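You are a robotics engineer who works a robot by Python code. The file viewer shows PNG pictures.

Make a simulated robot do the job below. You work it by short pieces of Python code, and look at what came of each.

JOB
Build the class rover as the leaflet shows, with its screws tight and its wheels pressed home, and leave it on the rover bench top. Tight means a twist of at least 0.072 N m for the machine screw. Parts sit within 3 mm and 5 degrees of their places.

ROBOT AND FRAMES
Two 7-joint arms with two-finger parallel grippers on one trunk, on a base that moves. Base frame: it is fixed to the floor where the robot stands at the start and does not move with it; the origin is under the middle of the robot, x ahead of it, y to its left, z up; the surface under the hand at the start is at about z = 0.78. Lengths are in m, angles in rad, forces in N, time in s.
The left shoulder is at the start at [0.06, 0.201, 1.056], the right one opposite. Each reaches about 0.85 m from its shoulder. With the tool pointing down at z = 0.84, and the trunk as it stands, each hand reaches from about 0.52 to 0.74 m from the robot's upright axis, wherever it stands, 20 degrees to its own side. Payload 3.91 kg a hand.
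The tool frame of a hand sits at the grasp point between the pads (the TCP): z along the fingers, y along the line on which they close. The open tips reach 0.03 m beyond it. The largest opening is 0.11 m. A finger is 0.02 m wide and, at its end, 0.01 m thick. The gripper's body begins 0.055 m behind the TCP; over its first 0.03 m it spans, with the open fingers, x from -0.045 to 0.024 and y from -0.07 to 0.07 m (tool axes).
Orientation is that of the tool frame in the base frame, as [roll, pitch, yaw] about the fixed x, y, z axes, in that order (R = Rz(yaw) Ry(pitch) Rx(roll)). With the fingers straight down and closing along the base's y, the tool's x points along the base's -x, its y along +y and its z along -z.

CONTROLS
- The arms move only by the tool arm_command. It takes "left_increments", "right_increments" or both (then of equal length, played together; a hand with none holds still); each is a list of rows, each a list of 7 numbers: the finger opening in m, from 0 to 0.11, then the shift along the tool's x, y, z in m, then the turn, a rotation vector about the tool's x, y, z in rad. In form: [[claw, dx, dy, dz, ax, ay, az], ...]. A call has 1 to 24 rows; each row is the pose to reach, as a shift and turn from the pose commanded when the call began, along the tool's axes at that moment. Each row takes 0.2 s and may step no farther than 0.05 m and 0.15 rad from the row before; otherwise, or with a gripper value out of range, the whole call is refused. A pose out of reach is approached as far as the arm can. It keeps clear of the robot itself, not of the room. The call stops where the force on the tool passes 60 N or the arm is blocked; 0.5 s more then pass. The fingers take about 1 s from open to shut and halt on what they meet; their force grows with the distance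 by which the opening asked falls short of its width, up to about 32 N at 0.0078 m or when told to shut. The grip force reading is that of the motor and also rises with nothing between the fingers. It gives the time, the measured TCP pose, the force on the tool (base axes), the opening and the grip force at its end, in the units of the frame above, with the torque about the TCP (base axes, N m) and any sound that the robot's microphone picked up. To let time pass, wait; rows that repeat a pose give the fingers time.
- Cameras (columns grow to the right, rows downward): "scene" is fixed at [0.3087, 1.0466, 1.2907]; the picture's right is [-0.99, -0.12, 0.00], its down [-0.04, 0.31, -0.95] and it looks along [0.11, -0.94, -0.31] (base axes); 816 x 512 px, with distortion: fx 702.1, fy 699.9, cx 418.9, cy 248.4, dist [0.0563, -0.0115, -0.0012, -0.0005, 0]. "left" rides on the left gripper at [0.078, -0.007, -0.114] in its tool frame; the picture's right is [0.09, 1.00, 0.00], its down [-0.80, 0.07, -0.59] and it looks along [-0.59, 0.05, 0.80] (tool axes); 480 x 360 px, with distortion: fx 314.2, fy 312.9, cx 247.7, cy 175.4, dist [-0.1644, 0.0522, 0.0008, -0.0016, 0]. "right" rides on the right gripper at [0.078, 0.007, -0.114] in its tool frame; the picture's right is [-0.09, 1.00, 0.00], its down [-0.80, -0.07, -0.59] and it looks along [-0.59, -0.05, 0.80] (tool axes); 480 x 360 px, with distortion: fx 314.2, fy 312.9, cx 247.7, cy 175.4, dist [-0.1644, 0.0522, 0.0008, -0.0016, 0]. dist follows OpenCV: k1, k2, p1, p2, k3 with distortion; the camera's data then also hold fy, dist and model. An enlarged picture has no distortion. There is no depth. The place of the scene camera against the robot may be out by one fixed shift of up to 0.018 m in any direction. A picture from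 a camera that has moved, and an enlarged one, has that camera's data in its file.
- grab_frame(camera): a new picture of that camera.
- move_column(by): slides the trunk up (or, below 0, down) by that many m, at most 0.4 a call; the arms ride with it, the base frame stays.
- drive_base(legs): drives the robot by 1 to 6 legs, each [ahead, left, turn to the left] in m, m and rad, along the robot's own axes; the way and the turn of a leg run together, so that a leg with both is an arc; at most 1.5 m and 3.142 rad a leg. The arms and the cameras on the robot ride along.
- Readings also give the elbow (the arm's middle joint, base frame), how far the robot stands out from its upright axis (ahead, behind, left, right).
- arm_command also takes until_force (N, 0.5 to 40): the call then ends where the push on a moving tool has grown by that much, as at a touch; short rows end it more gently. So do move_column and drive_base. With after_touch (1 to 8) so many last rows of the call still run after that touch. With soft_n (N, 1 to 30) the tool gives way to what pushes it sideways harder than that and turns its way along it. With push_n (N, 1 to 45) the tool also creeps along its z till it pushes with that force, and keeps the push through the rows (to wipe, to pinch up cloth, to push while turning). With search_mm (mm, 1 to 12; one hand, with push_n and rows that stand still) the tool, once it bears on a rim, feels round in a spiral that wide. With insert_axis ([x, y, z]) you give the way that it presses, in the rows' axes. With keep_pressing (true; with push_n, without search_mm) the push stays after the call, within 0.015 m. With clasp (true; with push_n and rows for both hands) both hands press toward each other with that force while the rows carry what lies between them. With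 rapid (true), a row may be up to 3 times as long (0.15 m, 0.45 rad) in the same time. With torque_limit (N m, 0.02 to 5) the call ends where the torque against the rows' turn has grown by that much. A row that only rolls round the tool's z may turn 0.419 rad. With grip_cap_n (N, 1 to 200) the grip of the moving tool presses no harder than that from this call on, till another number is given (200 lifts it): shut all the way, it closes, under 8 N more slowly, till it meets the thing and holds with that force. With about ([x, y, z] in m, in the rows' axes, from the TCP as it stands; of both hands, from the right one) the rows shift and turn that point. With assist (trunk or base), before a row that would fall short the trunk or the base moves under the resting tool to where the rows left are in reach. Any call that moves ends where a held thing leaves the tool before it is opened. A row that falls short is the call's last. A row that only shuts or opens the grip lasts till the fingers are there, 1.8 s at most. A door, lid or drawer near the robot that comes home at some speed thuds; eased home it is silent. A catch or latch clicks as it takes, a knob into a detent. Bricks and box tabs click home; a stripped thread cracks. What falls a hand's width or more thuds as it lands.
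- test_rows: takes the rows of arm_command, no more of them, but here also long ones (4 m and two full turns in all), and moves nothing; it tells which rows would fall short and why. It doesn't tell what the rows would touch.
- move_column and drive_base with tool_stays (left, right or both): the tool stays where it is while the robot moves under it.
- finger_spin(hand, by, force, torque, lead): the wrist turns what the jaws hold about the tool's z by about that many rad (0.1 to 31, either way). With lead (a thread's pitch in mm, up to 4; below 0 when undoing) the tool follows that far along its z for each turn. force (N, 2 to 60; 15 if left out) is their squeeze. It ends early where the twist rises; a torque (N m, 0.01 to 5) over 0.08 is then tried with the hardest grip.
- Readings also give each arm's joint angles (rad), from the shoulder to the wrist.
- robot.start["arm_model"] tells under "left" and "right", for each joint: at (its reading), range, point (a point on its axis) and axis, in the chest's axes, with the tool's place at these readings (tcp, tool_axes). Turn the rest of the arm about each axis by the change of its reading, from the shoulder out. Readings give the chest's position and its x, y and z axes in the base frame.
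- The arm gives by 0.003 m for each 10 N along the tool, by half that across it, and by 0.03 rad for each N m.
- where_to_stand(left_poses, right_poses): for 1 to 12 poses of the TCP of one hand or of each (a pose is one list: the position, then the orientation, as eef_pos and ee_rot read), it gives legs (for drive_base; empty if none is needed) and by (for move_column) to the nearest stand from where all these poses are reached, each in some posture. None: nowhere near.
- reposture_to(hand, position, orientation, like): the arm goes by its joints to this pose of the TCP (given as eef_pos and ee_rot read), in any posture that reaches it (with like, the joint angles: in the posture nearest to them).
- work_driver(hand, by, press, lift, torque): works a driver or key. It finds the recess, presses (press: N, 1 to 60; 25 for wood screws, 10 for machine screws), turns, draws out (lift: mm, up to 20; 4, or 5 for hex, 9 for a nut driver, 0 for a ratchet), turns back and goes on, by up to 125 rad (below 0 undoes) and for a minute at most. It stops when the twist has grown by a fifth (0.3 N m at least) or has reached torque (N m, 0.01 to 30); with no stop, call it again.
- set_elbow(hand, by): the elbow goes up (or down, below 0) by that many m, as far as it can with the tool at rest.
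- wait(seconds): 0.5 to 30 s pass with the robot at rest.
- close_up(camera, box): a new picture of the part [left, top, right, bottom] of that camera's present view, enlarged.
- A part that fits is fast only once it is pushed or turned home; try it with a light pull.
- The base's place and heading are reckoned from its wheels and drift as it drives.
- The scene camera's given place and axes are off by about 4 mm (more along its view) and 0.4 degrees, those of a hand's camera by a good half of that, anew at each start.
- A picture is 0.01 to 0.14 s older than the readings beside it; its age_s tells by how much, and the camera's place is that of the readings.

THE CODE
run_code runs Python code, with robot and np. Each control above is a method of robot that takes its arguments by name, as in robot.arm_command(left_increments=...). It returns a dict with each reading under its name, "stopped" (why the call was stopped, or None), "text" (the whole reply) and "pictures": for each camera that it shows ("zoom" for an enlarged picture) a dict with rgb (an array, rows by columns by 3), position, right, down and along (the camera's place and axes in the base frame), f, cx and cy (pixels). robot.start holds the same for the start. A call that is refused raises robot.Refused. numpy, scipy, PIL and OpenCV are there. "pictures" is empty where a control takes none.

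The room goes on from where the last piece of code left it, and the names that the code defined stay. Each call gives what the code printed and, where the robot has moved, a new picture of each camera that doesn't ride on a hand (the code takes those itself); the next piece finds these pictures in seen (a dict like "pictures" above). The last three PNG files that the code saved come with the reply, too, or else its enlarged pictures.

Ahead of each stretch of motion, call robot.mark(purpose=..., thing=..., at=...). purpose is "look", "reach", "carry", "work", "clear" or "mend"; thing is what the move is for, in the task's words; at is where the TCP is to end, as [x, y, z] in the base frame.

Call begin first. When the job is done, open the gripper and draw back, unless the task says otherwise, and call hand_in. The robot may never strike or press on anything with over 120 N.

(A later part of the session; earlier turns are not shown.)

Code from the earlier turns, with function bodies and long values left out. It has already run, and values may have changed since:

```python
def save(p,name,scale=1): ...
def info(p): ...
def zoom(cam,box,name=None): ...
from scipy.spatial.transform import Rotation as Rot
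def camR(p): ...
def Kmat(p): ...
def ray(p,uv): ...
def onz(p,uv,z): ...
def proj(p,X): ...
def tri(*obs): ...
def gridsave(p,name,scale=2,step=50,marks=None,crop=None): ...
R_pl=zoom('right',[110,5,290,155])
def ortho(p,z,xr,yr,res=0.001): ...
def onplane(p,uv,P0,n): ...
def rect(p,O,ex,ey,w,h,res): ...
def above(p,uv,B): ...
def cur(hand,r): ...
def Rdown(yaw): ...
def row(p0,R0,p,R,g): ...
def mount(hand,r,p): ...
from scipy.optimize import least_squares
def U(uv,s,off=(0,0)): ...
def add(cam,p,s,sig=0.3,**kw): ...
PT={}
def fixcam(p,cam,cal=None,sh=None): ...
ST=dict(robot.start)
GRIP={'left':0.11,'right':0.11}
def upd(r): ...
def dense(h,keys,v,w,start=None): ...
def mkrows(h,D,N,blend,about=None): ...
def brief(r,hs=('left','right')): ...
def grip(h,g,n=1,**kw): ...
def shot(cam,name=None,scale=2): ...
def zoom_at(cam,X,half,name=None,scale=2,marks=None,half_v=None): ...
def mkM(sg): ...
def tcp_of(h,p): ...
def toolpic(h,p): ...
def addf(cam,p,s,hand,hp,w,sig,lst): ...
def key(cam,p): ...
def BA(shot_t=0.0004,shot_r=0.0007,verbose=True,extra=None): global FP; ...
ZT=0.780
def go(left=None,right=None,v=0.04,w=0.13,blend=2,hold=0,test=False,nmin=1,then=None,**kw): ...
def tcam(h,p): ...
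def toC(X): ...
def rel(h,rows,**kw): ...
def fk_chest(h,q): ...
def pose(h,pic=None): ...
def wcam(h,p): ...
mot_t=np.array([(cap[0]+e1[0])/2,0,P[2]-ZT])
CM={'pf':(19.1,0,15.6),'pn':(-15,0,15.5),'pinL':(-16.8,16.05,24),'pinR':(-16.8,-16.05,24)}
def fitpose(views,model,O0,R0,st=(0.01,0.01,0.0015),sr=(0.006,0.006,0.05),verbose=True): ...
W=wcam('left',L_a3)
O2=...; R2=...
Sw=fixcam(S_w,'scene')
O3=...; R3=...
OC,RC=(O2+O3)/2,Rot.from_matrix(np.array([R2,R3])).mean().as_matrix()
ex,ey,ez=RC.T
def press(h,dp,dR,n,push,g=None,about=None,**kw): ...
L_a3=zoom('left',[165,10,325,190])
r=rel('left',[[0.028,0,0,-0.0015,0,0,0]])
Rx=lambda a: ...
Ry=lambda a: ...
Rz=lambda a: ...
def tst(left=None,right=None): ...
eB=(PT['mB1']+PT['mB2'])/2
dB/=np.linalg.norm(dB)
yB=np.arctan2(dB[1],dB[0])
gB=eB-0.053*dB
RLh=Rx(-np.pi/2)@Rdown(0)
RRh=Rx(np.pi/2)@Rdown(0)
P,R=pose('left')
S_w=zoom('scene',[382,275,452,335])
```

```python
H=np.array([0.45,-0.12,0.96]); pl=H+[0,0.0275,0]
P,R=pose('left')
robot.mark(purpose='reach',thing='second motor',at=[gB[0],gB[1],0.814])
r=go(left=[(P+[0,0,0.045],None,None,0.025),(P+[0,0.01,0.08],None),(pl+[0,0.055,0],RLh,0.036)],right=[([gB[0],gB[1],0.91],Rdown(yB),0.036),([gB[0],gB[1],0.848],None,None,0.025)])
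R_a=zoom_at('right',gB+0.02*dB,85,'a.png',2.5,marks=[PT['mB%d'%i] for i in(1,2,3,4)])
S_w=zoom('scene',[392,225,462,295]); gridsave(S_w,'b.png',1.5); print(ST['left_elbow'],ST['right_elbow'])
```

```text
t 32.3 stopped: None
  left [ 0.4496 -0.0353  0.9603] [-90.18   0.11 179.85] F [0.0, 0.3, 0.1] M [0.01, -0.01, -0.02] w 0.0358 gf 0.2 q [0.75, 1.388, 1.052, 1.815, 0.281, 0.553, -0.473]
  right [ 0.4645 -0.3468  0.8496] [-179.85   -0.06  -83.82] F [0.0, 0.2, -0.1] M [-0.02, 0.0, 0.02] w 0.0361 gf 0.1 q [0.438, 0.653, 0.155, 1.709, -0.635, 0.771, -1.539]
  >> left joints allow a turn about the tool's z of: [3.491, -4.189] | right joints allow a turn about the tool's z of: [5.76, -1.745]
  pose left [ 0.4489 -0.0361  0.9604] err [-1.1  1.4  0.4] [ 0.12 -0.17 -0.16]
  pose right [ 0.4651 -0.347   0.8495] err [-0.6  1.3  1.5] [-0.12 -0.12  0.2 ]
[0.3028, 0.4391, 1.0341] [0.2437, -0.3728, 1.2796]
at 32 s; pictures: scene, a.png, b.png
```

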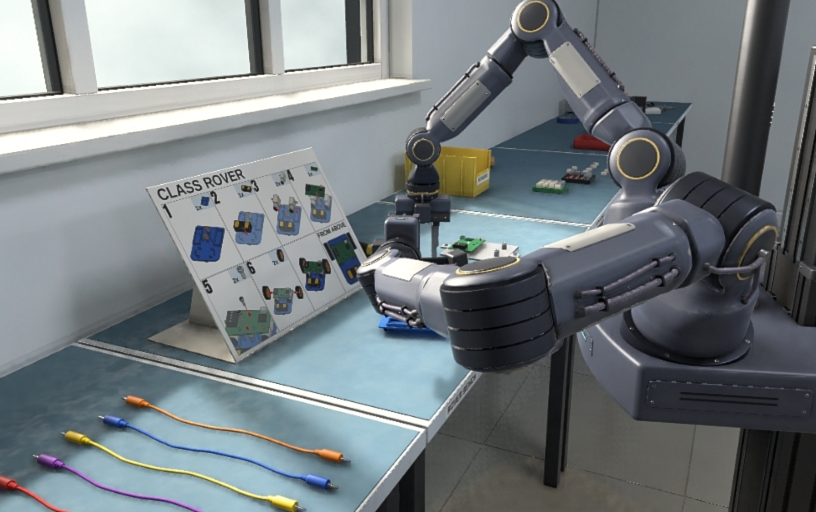

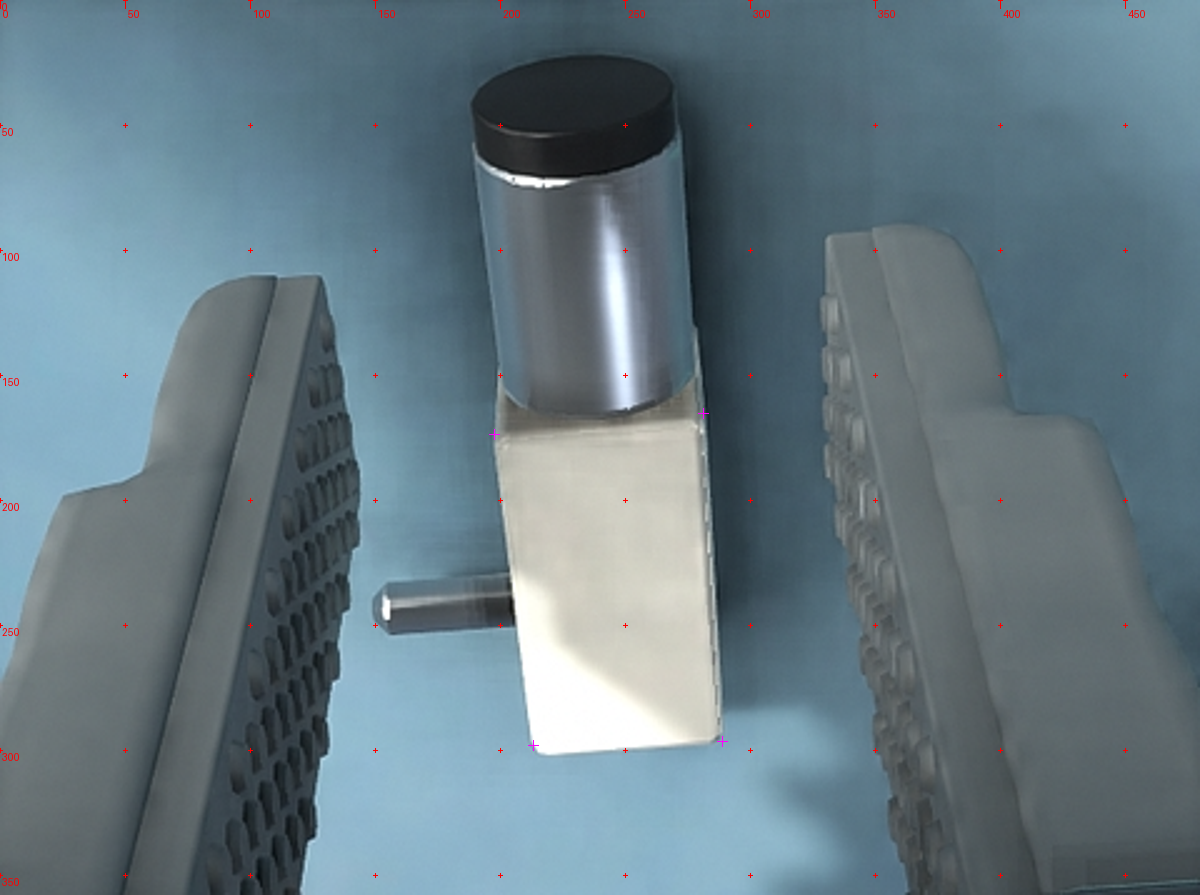

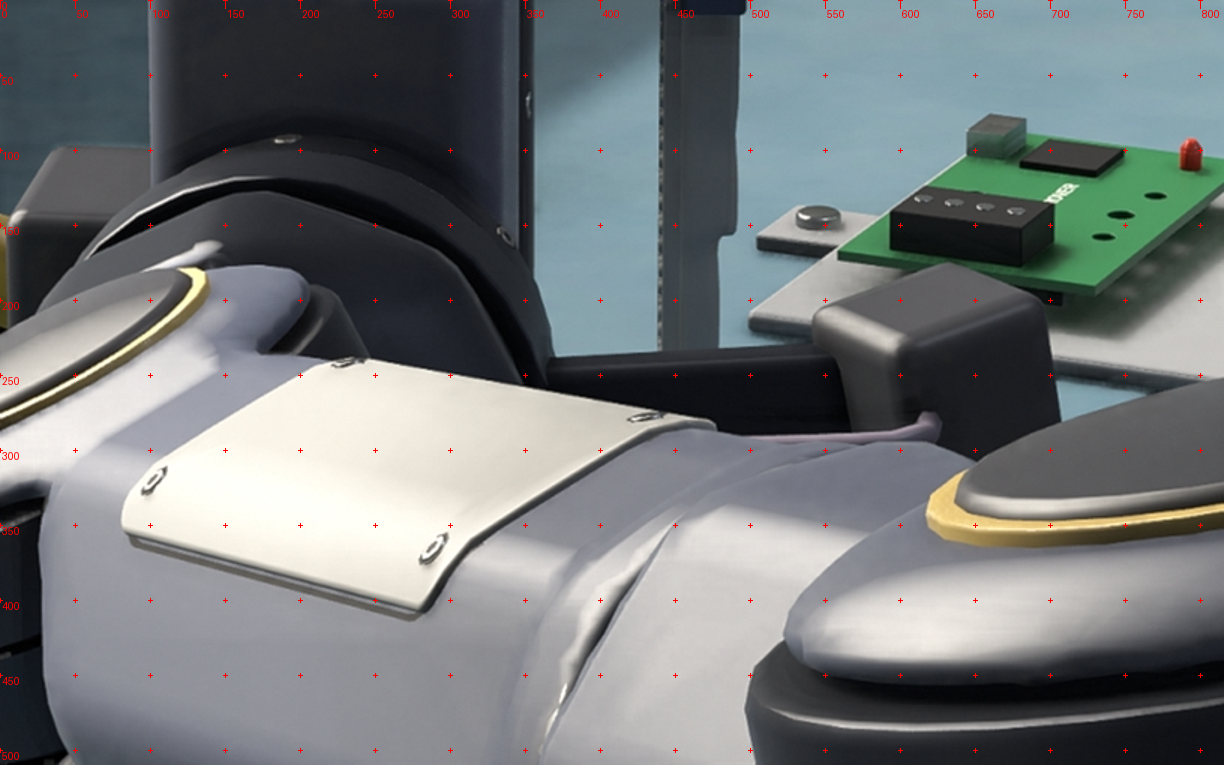

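```python
add('right',R_a,2.5,0.3,mB1=(722,742),mB2=(535,756),mB3=(496,441),mB4=(704,424),mBt=(372,609))
addf('right',R_a,2.5,'right',R_a,0.036,0.2,[(1,-1,(321,275)),(1,1,(826,234))])
BA(shot_t=0.0007,shot_r=0.0015)
W=wcam('right',R_a)
c2=np.array([onz(W,U(u,2.5),ZT+0.0212) for u in [(535,756),(722,742),(704,424),(496,441)]]); print(c2,[PT['mB%d'%i] for i in(2,1,4,3)])
dB=(c2[0]-c2[3]+c2[1]-c2[2]); dB/=np.linalg.norm(dB); yB=np.arctan2(dB[1],dB[0]); gB=(c2[0]+c2[1])/2-0.0525*dB; print(np.degrees(yB),gB)
robot.mark(purpose='reach',thing='second motor',at=[gB[0],gB[1],0.814])
r=go(right=[([gB[0],gB[1],0.83],Rdown(yB),0.032),([gB[0],gB[1],0.814],None)],v=0.012,then={'right':0.0})
R_a2=zoom('right',[190,70,310,220]); gridsave(R_a2,'a.png',2.5)
```

```text
scene [ 2.9 -3.1  9.8  1.   0.8 -1.3]
left [ 1.4 -0.8  3.5 -0.3  1.1 -3.5]
right [-0.6 -0.6 -2.2  2.6  3.1 -0.8]
finger [ 9.8239  0.8722 29.857 ] shots [[-0.0, -0.5, 0.4, -0.7, -0.5, 0.2], [0.9, 0.2, 0.2, -0.0, -0.4, -0.0], [-0.3, 0.1, -0.4, 0.1, 0.3, -0.1], [-0.1, 0.3, 0.0, 1.0, 0.6, 0.1], [-0.2, 0.2, -0.0, -0.0, 0.1, 0.4], [-0.1, -0.3, -0.2, -0.3, 0.1, 0.0]]
rms 0.4851011000604397 big [('scene', 'b3', [-1.2, 0.2]), ('left', 'kRfo', [0.9, -0.2]), ('left', 'f-11', [0.1, -0.4])]
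[[ 0.4687 -0.2939  0.8012]
 [ 0.4504 -0.296   0.8012]
 [ 0.4541 -0.3319  0.8012]
 [ 0.4725 -0.3297  0.8012]] [array([ 0.4695, -0.2943,  0.8015]), array([ 0.4511, -0.2963,  0.8014]), array([ 0.4549, -0.3321,  0.8014]), array([ 0.4733, -0.33  ,  0.8015])]
95.99426074714965 [ 0.465  -0.3472  0.8012]
t 34.2 stopped: None
  right [ 0.4645 -0.3471  0.8137] [179.91  -0.11 -84.11] F [0.5, -0.6, 0.5] M [-0.02, 0.02, 0.02] w 0.0164 gf 31.7 q [0.443, 0.731, 0.122, 1.702, -0.668, 0.698, -1.513]
  >> right joints allow a turn about the tool's z of: [5.76, -1.745]
  pose right [ 0.4641 -0.3478  0.8139] err [-0.9 -0.6 -0.1] [-0.1   0.11 -0.06]
at 34 s; pictures: scene, a.png
```

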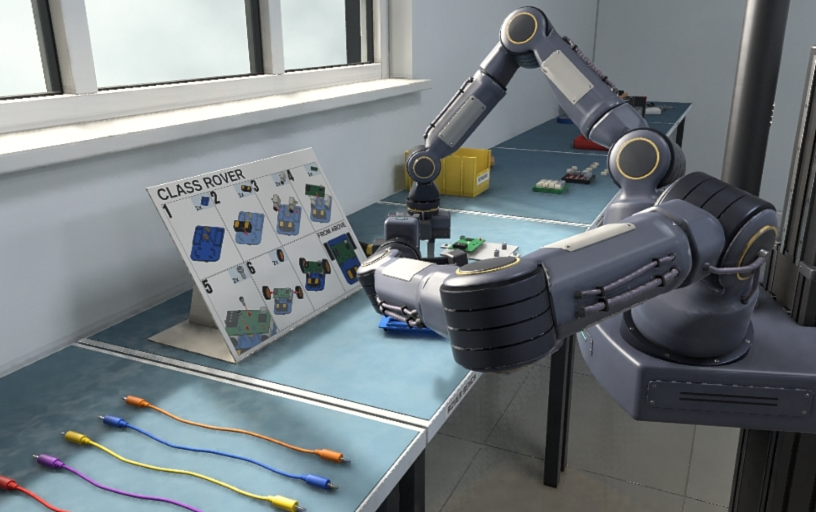

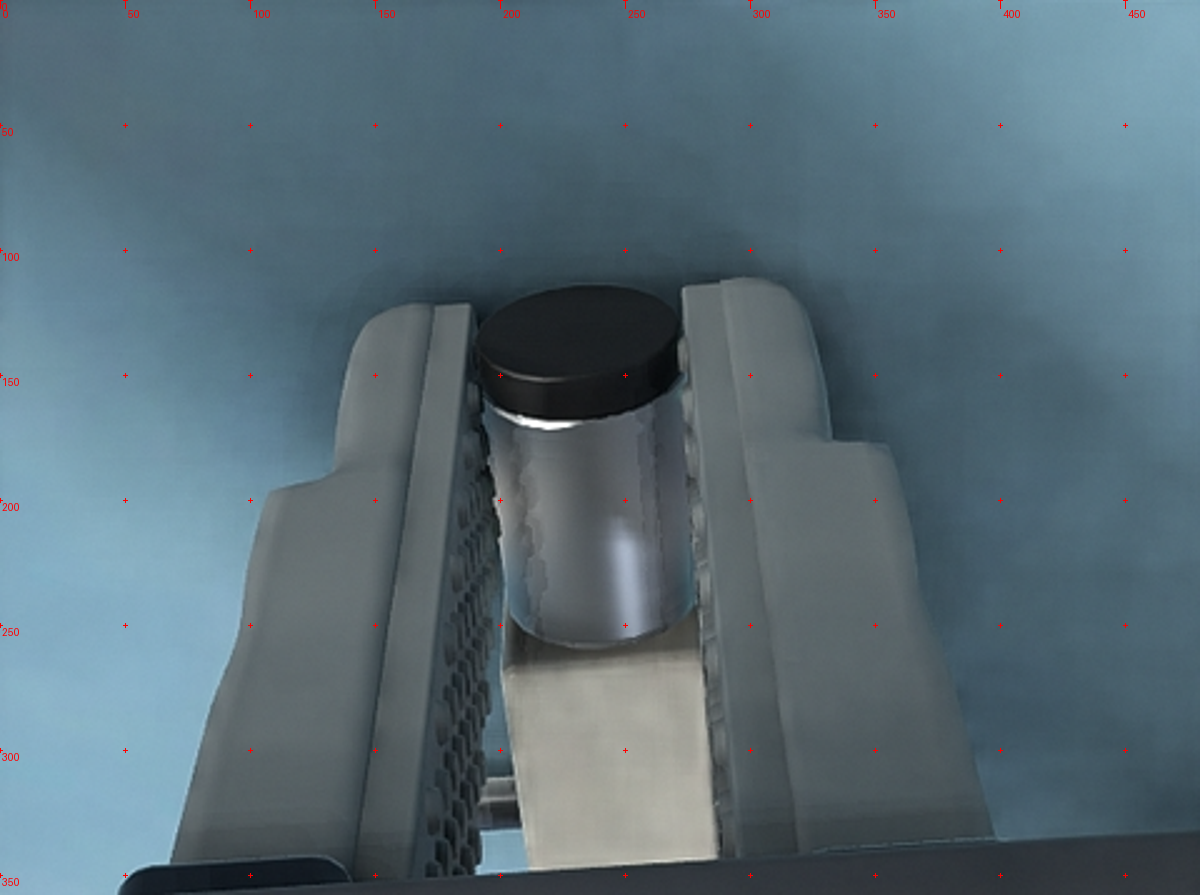

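```python
P,R=pose('right'); pr=H+[-0.025,-0.023,0]
robot.mark(purpose='carry',thing='second motor, to turn it over into the left hand',at=pr.tolist())
r=go(right=[(P+[0,0,0.05],None),(pr+[0,-0.03,0],RRh),(pr,None,None,0.025)])
L_h=zoom('left',[160,10,340,190]); gridsave(L_h,'a.png',2.5)
R_h=zoom('right',[160,10,340,210]); gridsave(R_h,'b.png',2.5); print(ST['right_elbow'])
```

```text
t 39.1 stopped: None
  right [ 0.4253 -0.1433  0.9603] [  89.73    0.   -179.85] F [-0.4, 0.5, -0.3] M [-0.04, 0.02, -0.01] w 0.0164 gf 31.7 q [0.728, 0.86, 0.389, 1.803, 0.827, 1.285, -0.955]
  >> right joints allow a turn about the tool's z of: [4.189, -3.491]
  pose right [ 0.4254 -0.1439  0.9605] err [ 0.4 -0.9  0.5] [ 0.29 -0.01  0.13]
[0.2503, -0.4355, 1.2068]
at 39 s; pictures: scene, a.png, b.png
```

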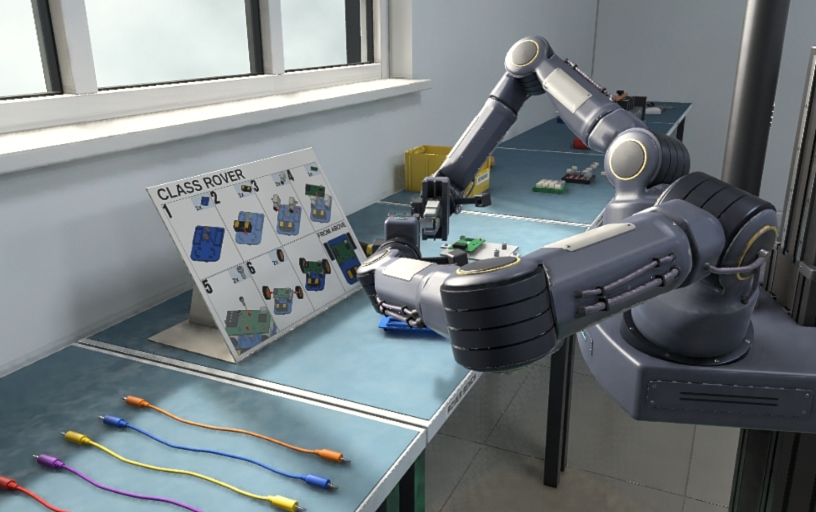

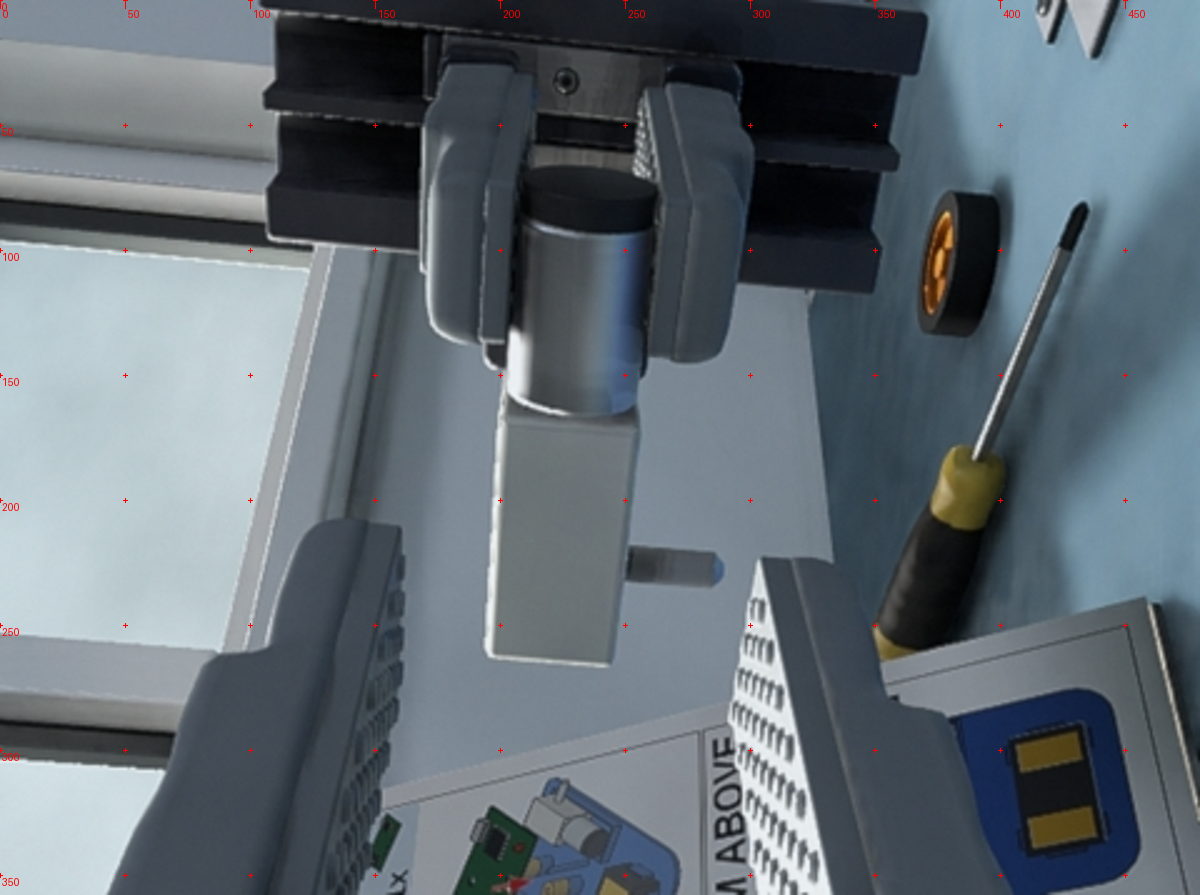

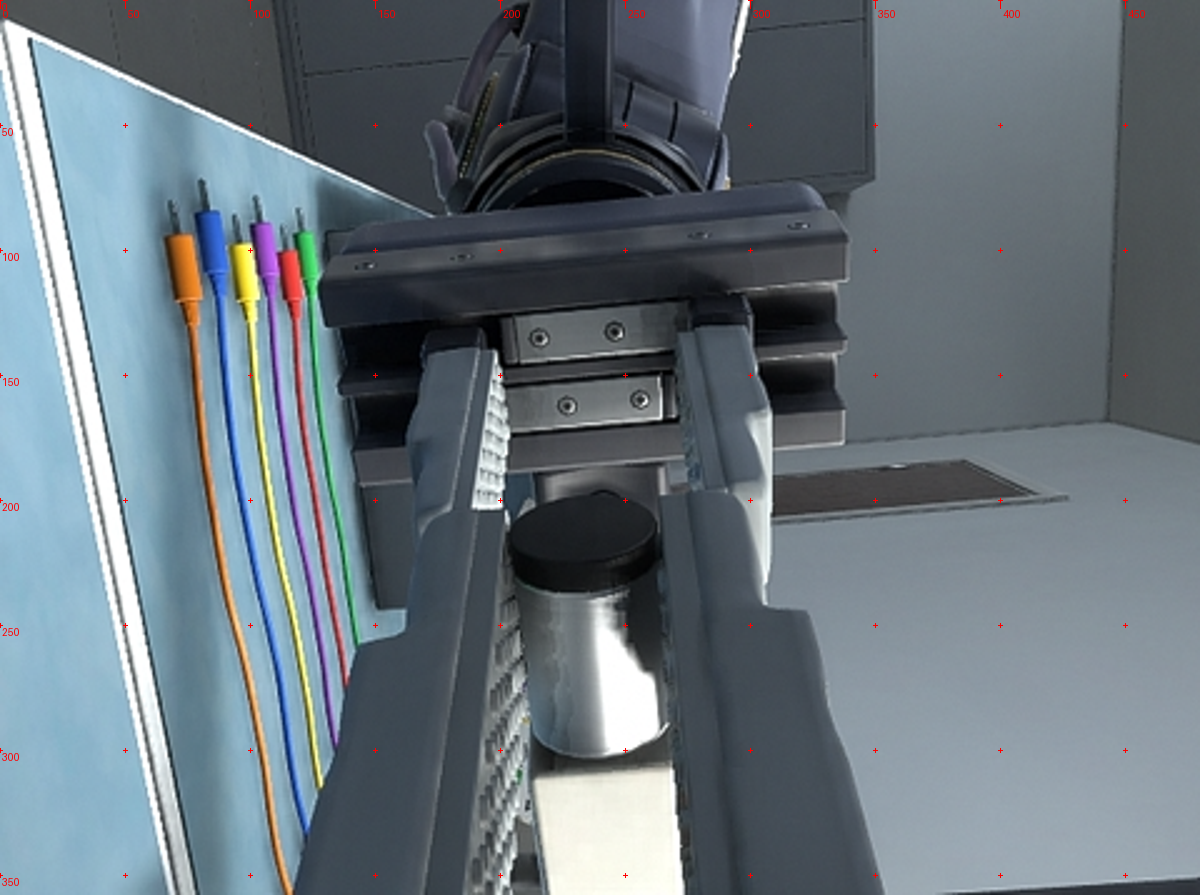

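```python
Pl,Rl=pose('left'); Pr,Rr=pose('right')
zf=(Rl.T@(Pr+Rr@[-0.035,0,0.0339]-Pl))[2]; T=tcam('left',L_h)
c3=np.array([onz(T,U(u,2.5),zf) for u in[(485,658),(612,667),(639,420),(505,411)]]); print(zf,c3*1000)
print('shaft',onz(T,U((670,565),2.5),zf+0.0108)*1000,'cap',onz(T,U((589,188),2.5),zf+0.0108)*1000)
print('expected end',Rl.T@(Pr+Rr@[-0.053,0,0.0339]-Pl)*1000)
L_d=zoom('left',[280,45,380,165]); gridsave(L_d,'a.png',2.5); L_dW=wcam('left',L_d)
L_d0=zoom('left',[0,80,60,190]); gridsave(L_d0,'b.png',1)
```

```text
0.07422922750496744 [[-30.6469 -10.619   74.2292]
 [-30.4379   7.814   74.2292]
 [  6.6927   7.5472  74.2292]
 [  6.2863  -9.8908  74.2292]]
shaft [-18.7802  15.3042  85.0292] cap [31.9043 -1.3338 85.0292]
expected end [-29.6129  -0.1471  74.1392]
at 39 s; pictures: a.png, b.png
```

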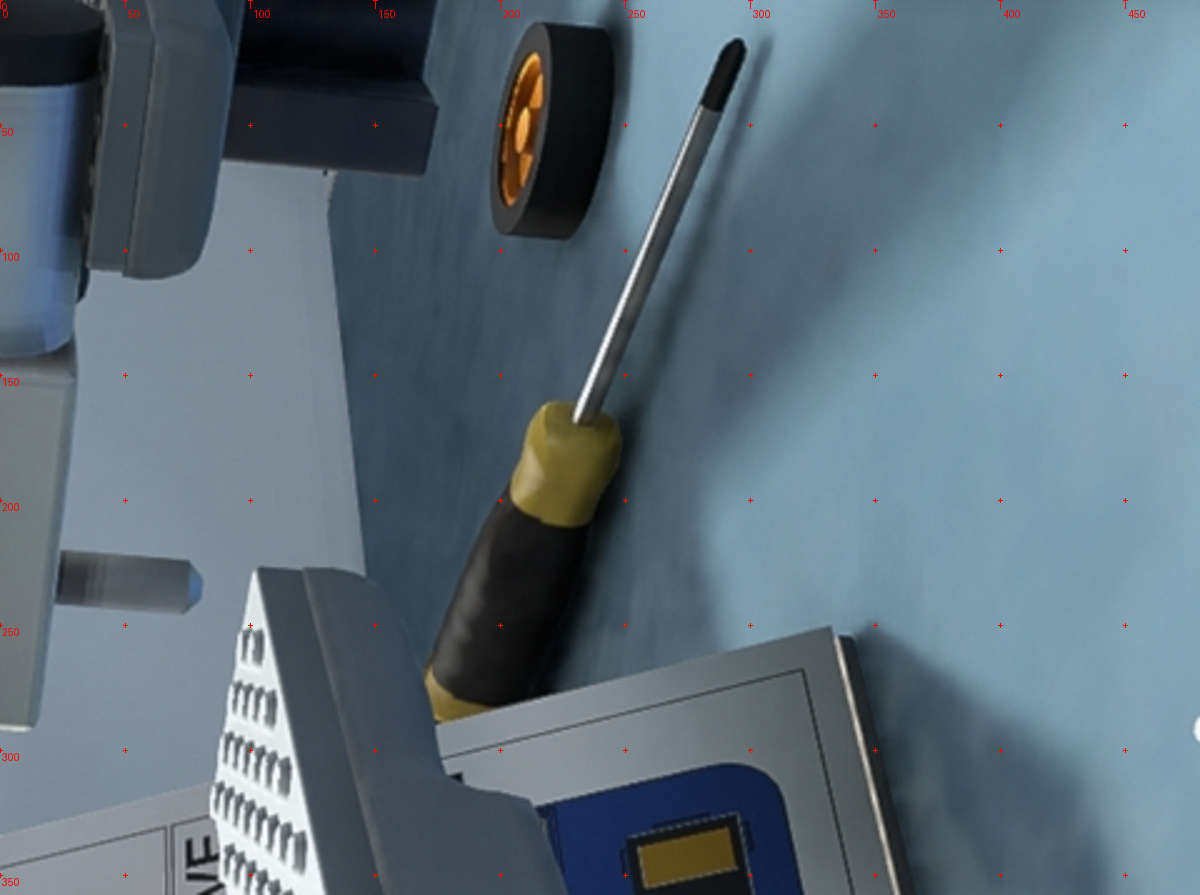

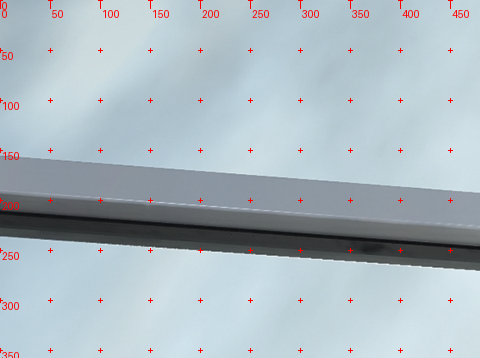

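```python
tg=Pl+Rl@[-0.003,-0.0013,0.0573]
Rg=Rr@Rot.from_euler('x',np.pi).as_matrix()
print(np.degrees(Rot.from_matrix(Rl.T@Rg).as_rotvec()))
robot.mark(purpose='reach',thing='second motor',at=tg.tolist())
r=go(left=[(tg-Rl[:,2]*0.03,Rg,0.032),(tg,None,None,0.01)],v=0.015)
L_h=zoom('left',[185,40,305,200]); gridsave(L_h,'a.png',2.5); brief(ST,('right',))
```

```text
[-0.1734 -0.2864 -0.1575]
t 40.8 stopped: None
  left [ 0.4535 -0.0945  0.9605] [ -90.07    0.   -179.85] F [0.7, -0.6, -0.1] M [0.02, -0.01, 0.01] w 0.0328 gf 0.0 q [0.613, 1.468, 1.066, 1.775, 0.297, 0.424, -0.482]
  >> left joints allow a turn about the tool's z of: [3.665, -4.189]
  pose left [ 0.4527 -0.0946  0.9613] err [ 0.9 -1.7 -0.5] [-0.2   0.03  0.08]
t 40.8 stopped: None
  right [ 0.4247 -0.1437  0.9612] [  89.73    0.06 -179.85] F [0.5, -0.5, -0.4] M [0.0, 0.01, 0.03] w 0.0164 gf 31.8 q [0.73, 0.859, 0.389, 1.805, 0.827, 1.285, -0.958]
  >> left joints allow a turn about the tool's z of: [3.665, -4.189]
at 41 s; pictures: scene, a.png
```

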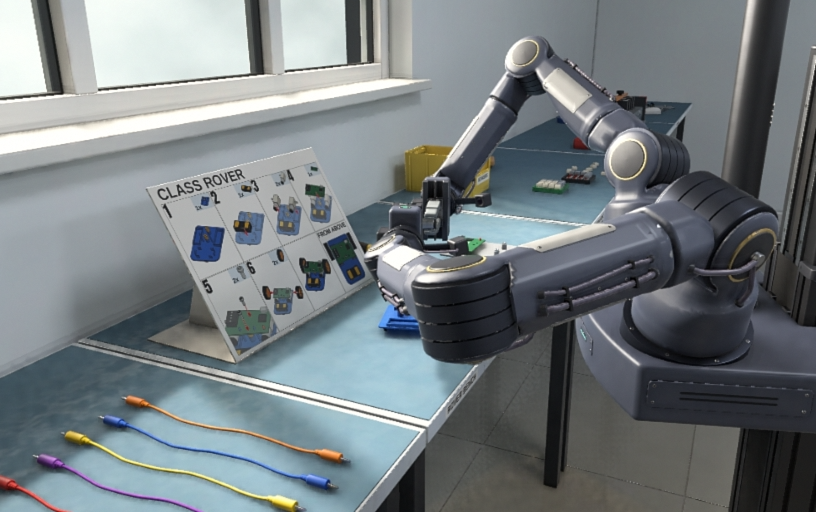

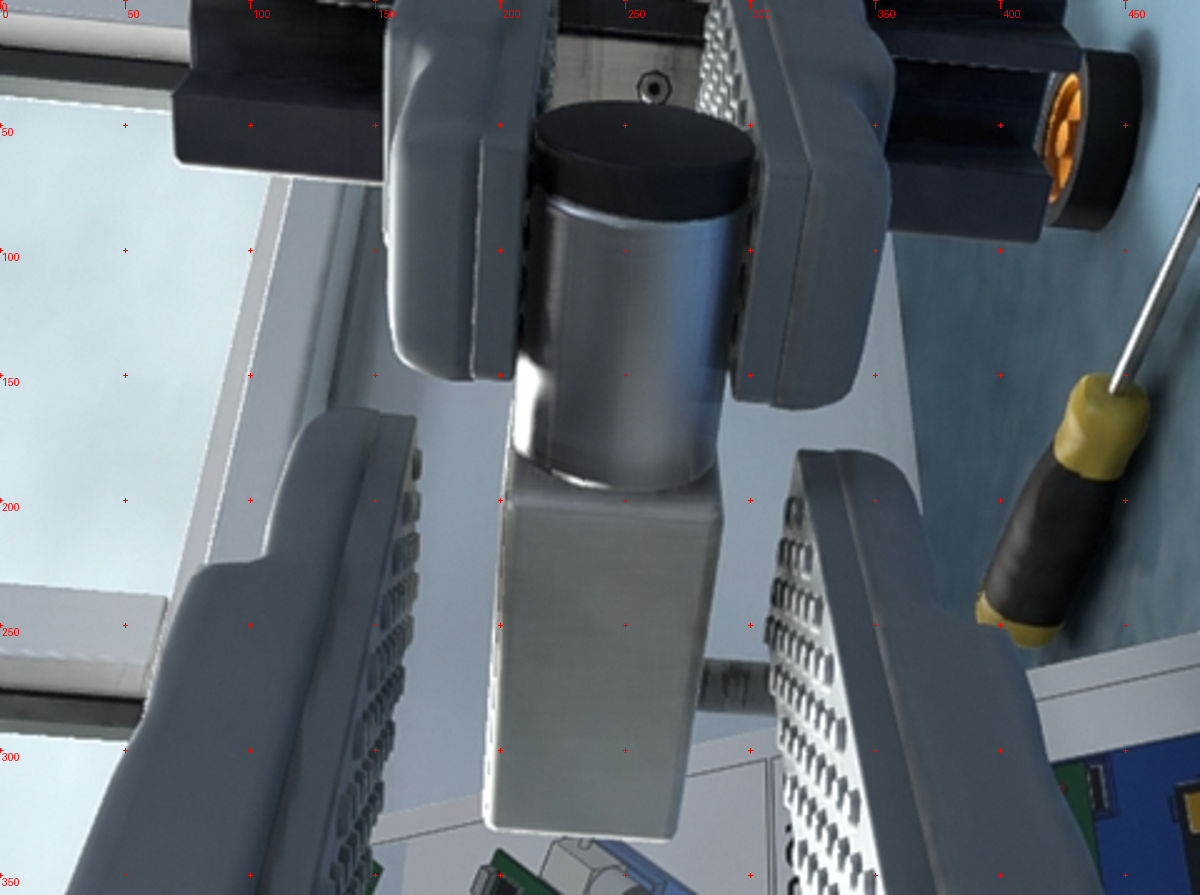

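```python
T=tcam('left',L_h); zf=0.0158
c3=np.array([onz(T,U(u,2.5),zf) for u in[(483,829),(678,841),(724,513),(503,500)]]); print(c3*1000)
assert abs(c3[:,1].mean())<0.0015 and c3[0,0]<-0.025
r=grip('left',0.0); brief(r,('right',))
assert 0.016<r['left_grip_width']<0.0195
robot.mark(purpose='clear',thing='second motor',at=(pr+[0,-0.05,0]).tolist())
r=grip('right',0.034); brief(r,('left',))
L_a2=zoom('left',[185,40,305,200]); gridsave(L_a2,'a.png',2.5)
Rp=fixcam(R_pl,'right'); zb=PT['hn'][2]; print(PT['hn'],PT['hL'],PT['hR'],PT['s1'],PT['s2'])
cb=np.array([onz(Rp,u,zb) for u in[(130,207),(294,240),(279,323),(127,293)]]); print(cb,cb.mean(0),onz(Rp,(205,293),zb))
```

```text
[[-25.5582  -8.854   15.8   ]
 [-25.2961   9.8901  15.8   ]
 [ 10.2195   9.6997  15.8   ]
 [  9.7223  -8.7982  15.8   ]]
t 41.6 stopped: None
  left [ 0.4531 -0.0936  0.9605] [ -90.24   -0.11 -179.79] F [0.0, -0.2, 1.4] M [-0.02, -0.01, 0.0] w 0.018 gf 32.2 q [0.614, 1.468, 1.066, 1.775, 0.297, 0.424, -0.482]
  >> left joints allow a turn about the tool's z of: [3.665, -4.189]
t 41.6 stopped: None
  right [ 0.4247 -0.1437  0.9611] [  89.73    0.06 -179.85] F [-0.3, 0.6, -0.7] M [0.0, 0.01, 0.0] w 0.0164 gf 32.2 q [0.73, 0.859, 0.389, 1.805, 0.827, 1.285, -0.956]
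  >> left joints allow a turn about the tool's z of: [3.665, -4.189]
t 42.4 stopped: None
  right [ 0.4244 -0.1432  0.9614] [ 89.78  -0.17 179.68] F [0.2, -0.8, 0.3] M [0.01, 0.02, 0.02] w 0.0337 gf 0.0 q [0.733, 0.857, 0.391, 1.813, 0.834, 1.278, -0.962]
  >> right joints allow a turn about the tool's z of: [4.189, -3.491]
t 42.4 stopped: None
  left [ 0.4528 -0.094   0.9607] [ -90.24   -0.11 -179.74] F [-0.5, -0.4, -0.4] M [0.04, -0.02, 0.01] w 0.0179 gf 31.9 q [0.614, 1.468, 1.066, 1.777, 0.297, 0.422, -0.48]
  >> right joints allow a turn about the tool's z of: [4.189, -3.491]
[ 0.3665 -0.5316  0.7963] [ 0.3698 -0.516   0.796 ] [ 0.3601 -0.5465  0.7962] [ 0.3135 -0.4855  0.8013] [ 0.2963 -0.5378  0.8019]
[[ 0.3411 -0.5737  0.7963]
 [ 0.3694 -0.4822  0.7963]
 [ 0.4244 -0.4995  0.7963]
 [ 0.3948 -0.5908  0.7963]] [ 0.3824 -0.5365  0.7963] [ 0.3991 -0.5424  0.7963]
at 42 s; pictures: scene, a.png
```

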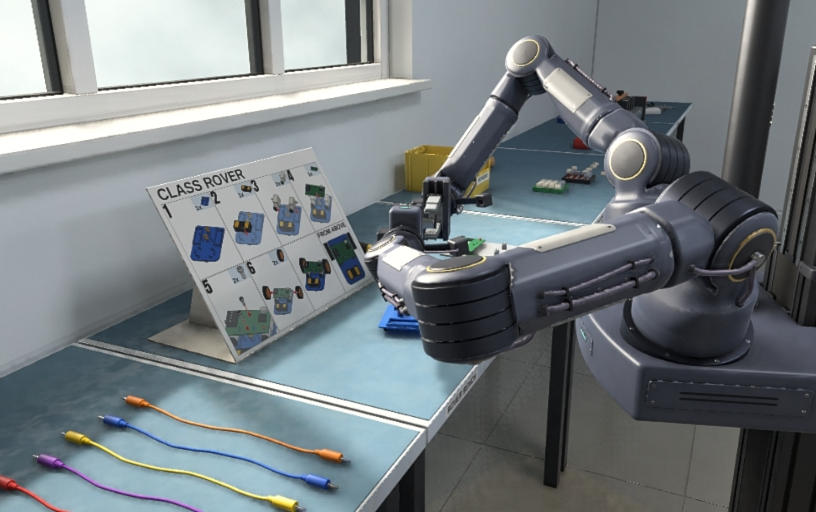

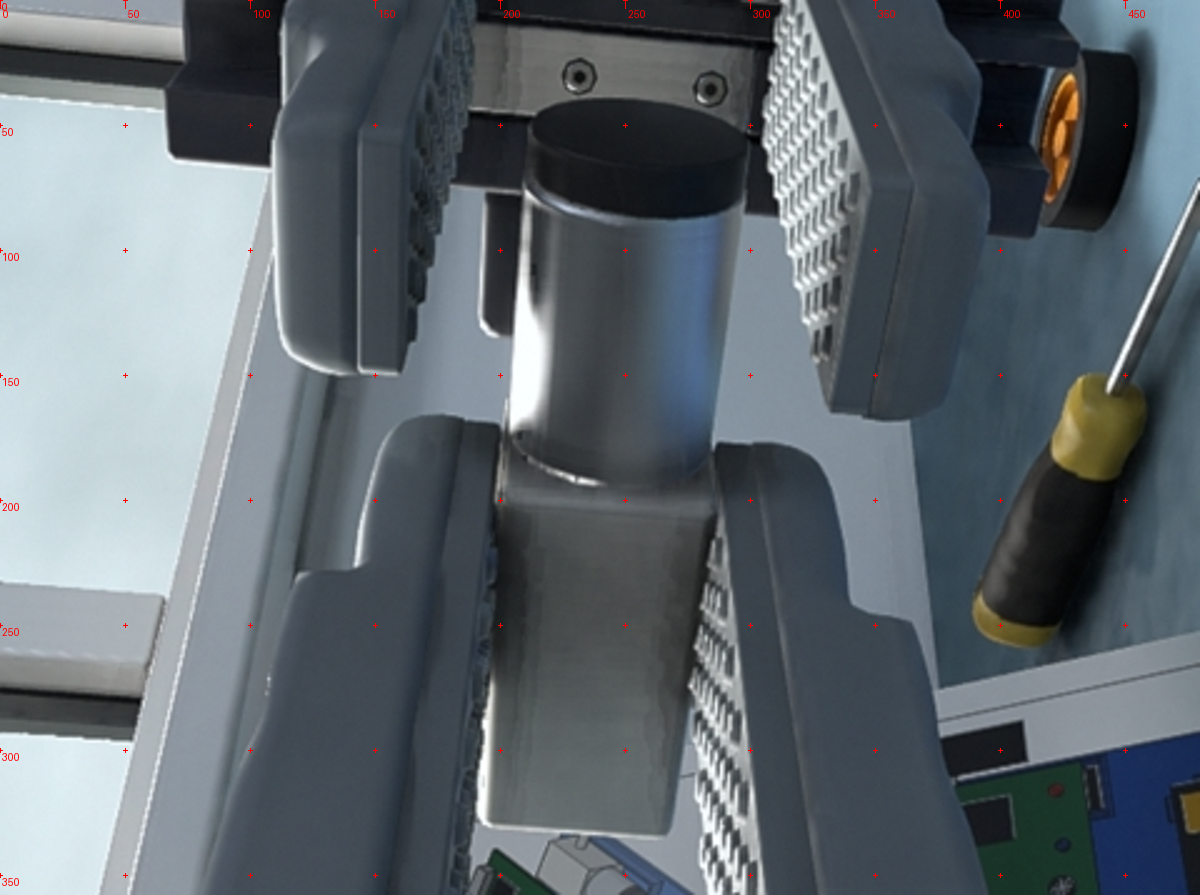

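```python
T=tcam('left',L_a2); zf=0.0165
cap=onz(T,U((640,132),2.5),zf+0.0108); e1=(onz(T,U((477,827),2.5),zf)+onz(T,U((670,837),2.5),zf))/2; print(cap*1000,e1*1000)
mot_t=np.array([(cap[0]+e1[0])/2-0.0003,0,zf+0.0215]); print(mot_t)
Rt=RC@Rdown(0); Pt=OC+RC@[0.0004,0.036,-0.0055]-Rt@mot_t
db=cb[2]-cb[1]+cb[3]-cb[0]; dl=cb[1]-cb[0]+cb[2]-cb[3]; ybd=(np.arctan2(db[1],db[0])+np.arctan2(dl[1],dl[0])-np.pi/2)/2; gb=cb.mean(0); print(np.degrees(ybd))
Pl,Rl=pose('left'); Pr,Rr=pose('right')
robot.mark(purpose='carry',thing='second motor',at=Pt.tolist())
r=go(left=[(Pl+[0,0.025,0],None,None,0.012),(Pt+ez*0.06,Rt),(Pt+ez*0.013,None,None,0.018)],right=[(Pr+[0,-0.04,0],None,None,0.02),([gb[0],gb[1]+0.02,0.91],Rdown(ybd+np.pi/2),0.078),([gb[0],gb[1],0.86],None,None,0.025)])
L_a3=zoom('left',[130,10,310,190]); gridsave(L_a3,'a.png',2.5)
S_w=zoom('scene',[378,280,448,340]); gridsave(S_w,'b.png',1.5)
```

```text
[37.2557  0.0192 27.3   ] [-25.6843  -0.1546  16.5   ]
[0.0055 0.     0.038 ]
-17.586910414054934
t 47.9 stopped: None
  left [ 0.4649 -0.0607  0.8489] [-179.79   -0.97  178.13] F [-0.2, -0.4, -0.4] M [0.0, 0.0, -0.03] w 0.0179 gf 31.9 q [-0.641, 1.065, -0.154, 1.477, -0.208, 0.813, 0.682]
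  right [ 0.3851 -0.5349  0.8601] [-179.91    0.06 -107.37] F [0.1, -0.8, -0.3] M [0.03, 0.0, -0.01] w 0.0772 gf 0.1 q [0.867, 0.564, 0.148, 1.555, -0.456, 0.829, -1.742]
  >> left joints allow a turn about the tool's z of: [4.189, -3.142] | right joints allow a turn about the tool's z of: [5.76, -1.571]
  pose left [ 0.4641 -0.0603  0.8489] err [ 0.6 -0.1  1.4] [ 0.08  0.32 -0.02]
  pose right [ 0.385  -0.5355  0.8609] err [2.5 1.1 0.9] [ 0.02 -0.15  0.23]
at 48 s; pictures: scene, a.png, b.png
```

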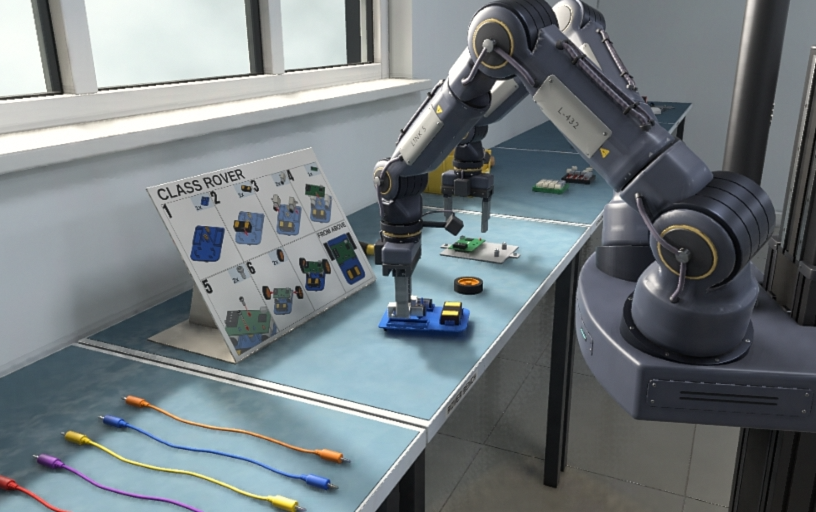

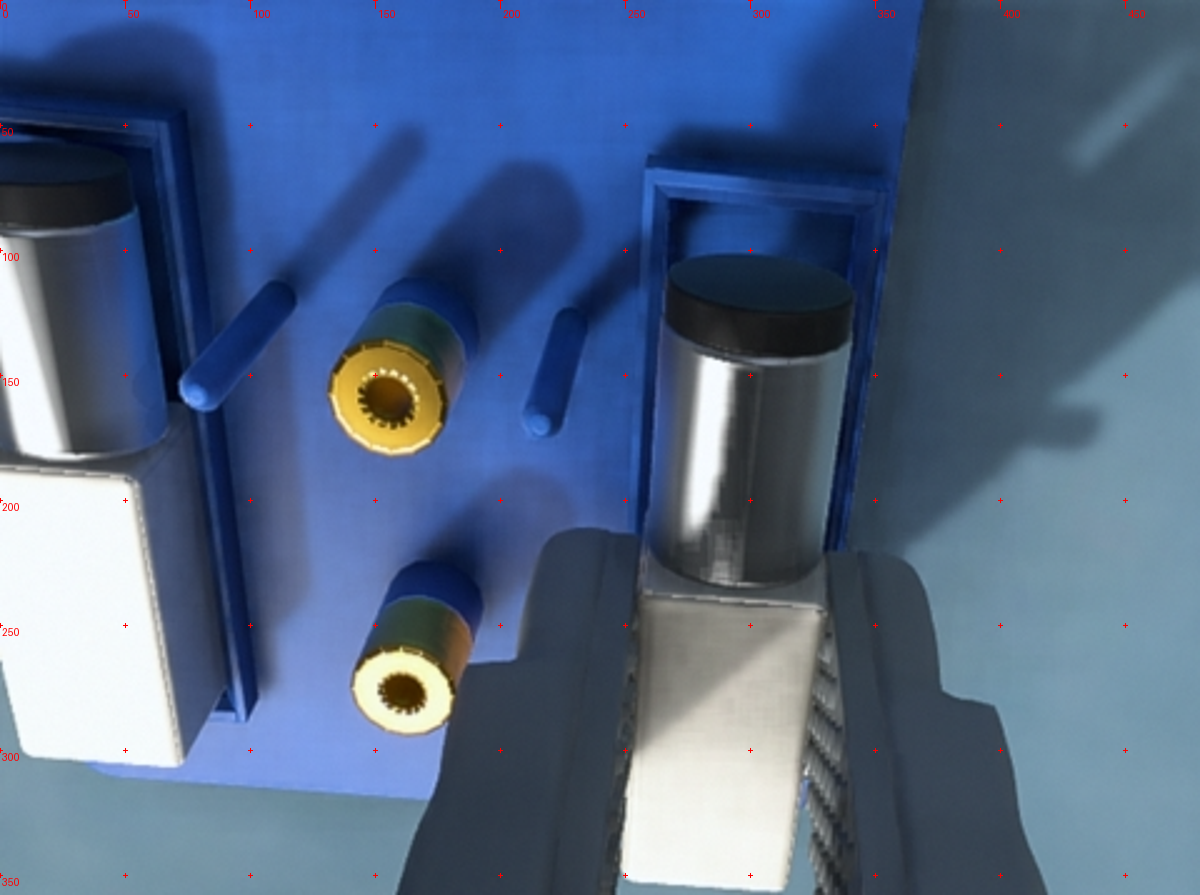

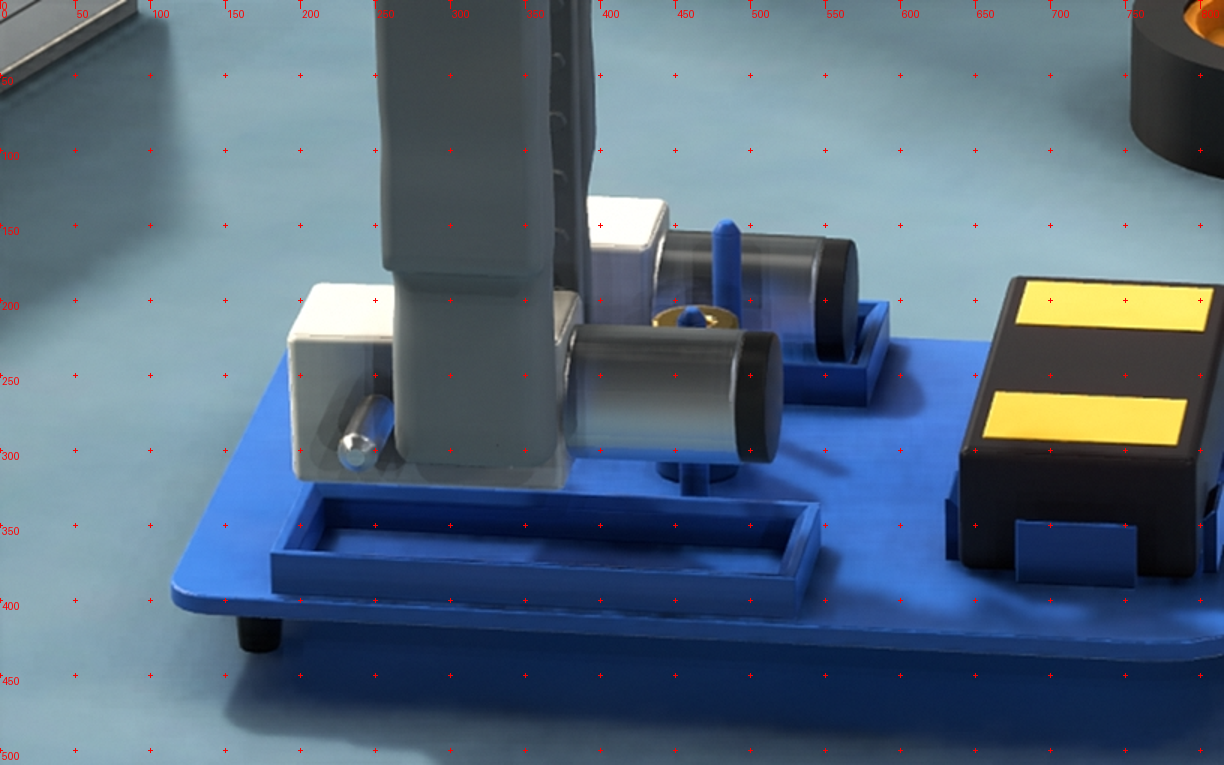

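```python
W=wcam('left',L_a3); P,R=pose('left')
O2,R2=fitpose([(W,2.5,dict(pn=(388,398),pf=(403,692),pinR=(195,396),pinL=(539,423),kLni=(645,167),kLno=(891,191),kRni=(171,120),kRfi=(247,722)),0.2)],CM,OC,RC)
print('motor in chassis',np.round((P+R@mot_t-O2)@R2*1000,1),np.degrees(Rot.from_matrix(R2.T@R@Rdown(0).T).as_rotvec()))
Sw=fixcam(S_w,'scene')
O3,R3=fitpose([(Sw,1.5,dict(pinL=(692,308),pinR=(727,221),kRno=(889,302),kRni=(867,368),kLni=(820,504),kLno=(796,578),kLfo=(271,552)),0.3)],CM,OC,RC,st=(0.01,0.001,0.001))
for u in[(288,335),(294,480),(566,489),(778,395)]:
    yy=0.036+0.0093 if u[0]<700 else 0.036
    print(u,np.round((onplane(Sw,U(u,1.5),O3+R3@[0,yy,0],R3[:,1])-O3)@R3*1000,1))
print('first motor top',[np.round((onplane(W,U(u,2.5),O2+R2@[0,0,0.016],R2[:,2])-O2)@R2*1000,1) for u in[(136,476),(181,766),(21,756)]])
```

```text
shift [-0.4  0.5  0.1] turn [0.57 0.06 0.02] res {'pn': 0.07, 'pf': 0.08, 'pinR': 0.18, 'pinL': 0.3, 'kLni': 0.16, 'kLno': 0.34, 'kRni': 0.18, 'kRfi': 0.14}
motor in chassis [ 1.3 35.5  8.5] [-0.4975  0.2379 -0.0511]
shift [0.7 0.  0.4] turn [0.01 0.05 0.11] res {'pinL': 0.42, 'pinR': 0.29, 'kRno': 0.15, 'kRni': 0.06, 'kLni': 0.15, 'kLno': 0.05, 'kLfo': 0.28}
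(288, 335) [33.  45.3 30. ]
(294, 480) [32.7 45.3  9.1]
(566, 489) [-4.2 45.3  9.8]
(778, 395) [-31.5  36.   20.9]
first motor top [array([ -4.4, -26.2,  16. ]), array([ 31.6, -26.4,  16. ]), array([ 32. , -44.9,  16. ])]
at 48 s; pictures: none, as the robot has not moved
```

```python
OC=(O2+O3)/2
r=press('left',RC@[-0.0010,0.0005,-0.004],np.radians([0,-0.3,0]),9,4,about=mot_t)
P,R=pose('left'); print(toC(P+R@mot_t), r['left_mean force'])
S_w=zoom('scene',[378,280,448,340]); gridsave(S_w,'b.png',1.5)
R_b=zoom('right',[130,0,370,200]); gridsave(R_b,'a.png',2.7)
```

```text
t 50.1 stopped: None
  left [ 0.4629 -0.0595  0.8342] [-179.91   -0.29  178.19] F [-0.9, -0.1, 5.3] M [0.0, -0.14, 0.02] w 0.0179 gf 32.3 q [-0.641, 1.093, -0.161, 1.487, -0.215, 0.768, 0.691]
  >> left joints allow a turn about the tool's z of: [4.189, -3.142]
[ 0.  36.  -6.4] [-0.14, 0.01, 1.31]
at 50 s; pictures: scene, b.png, a.png
```

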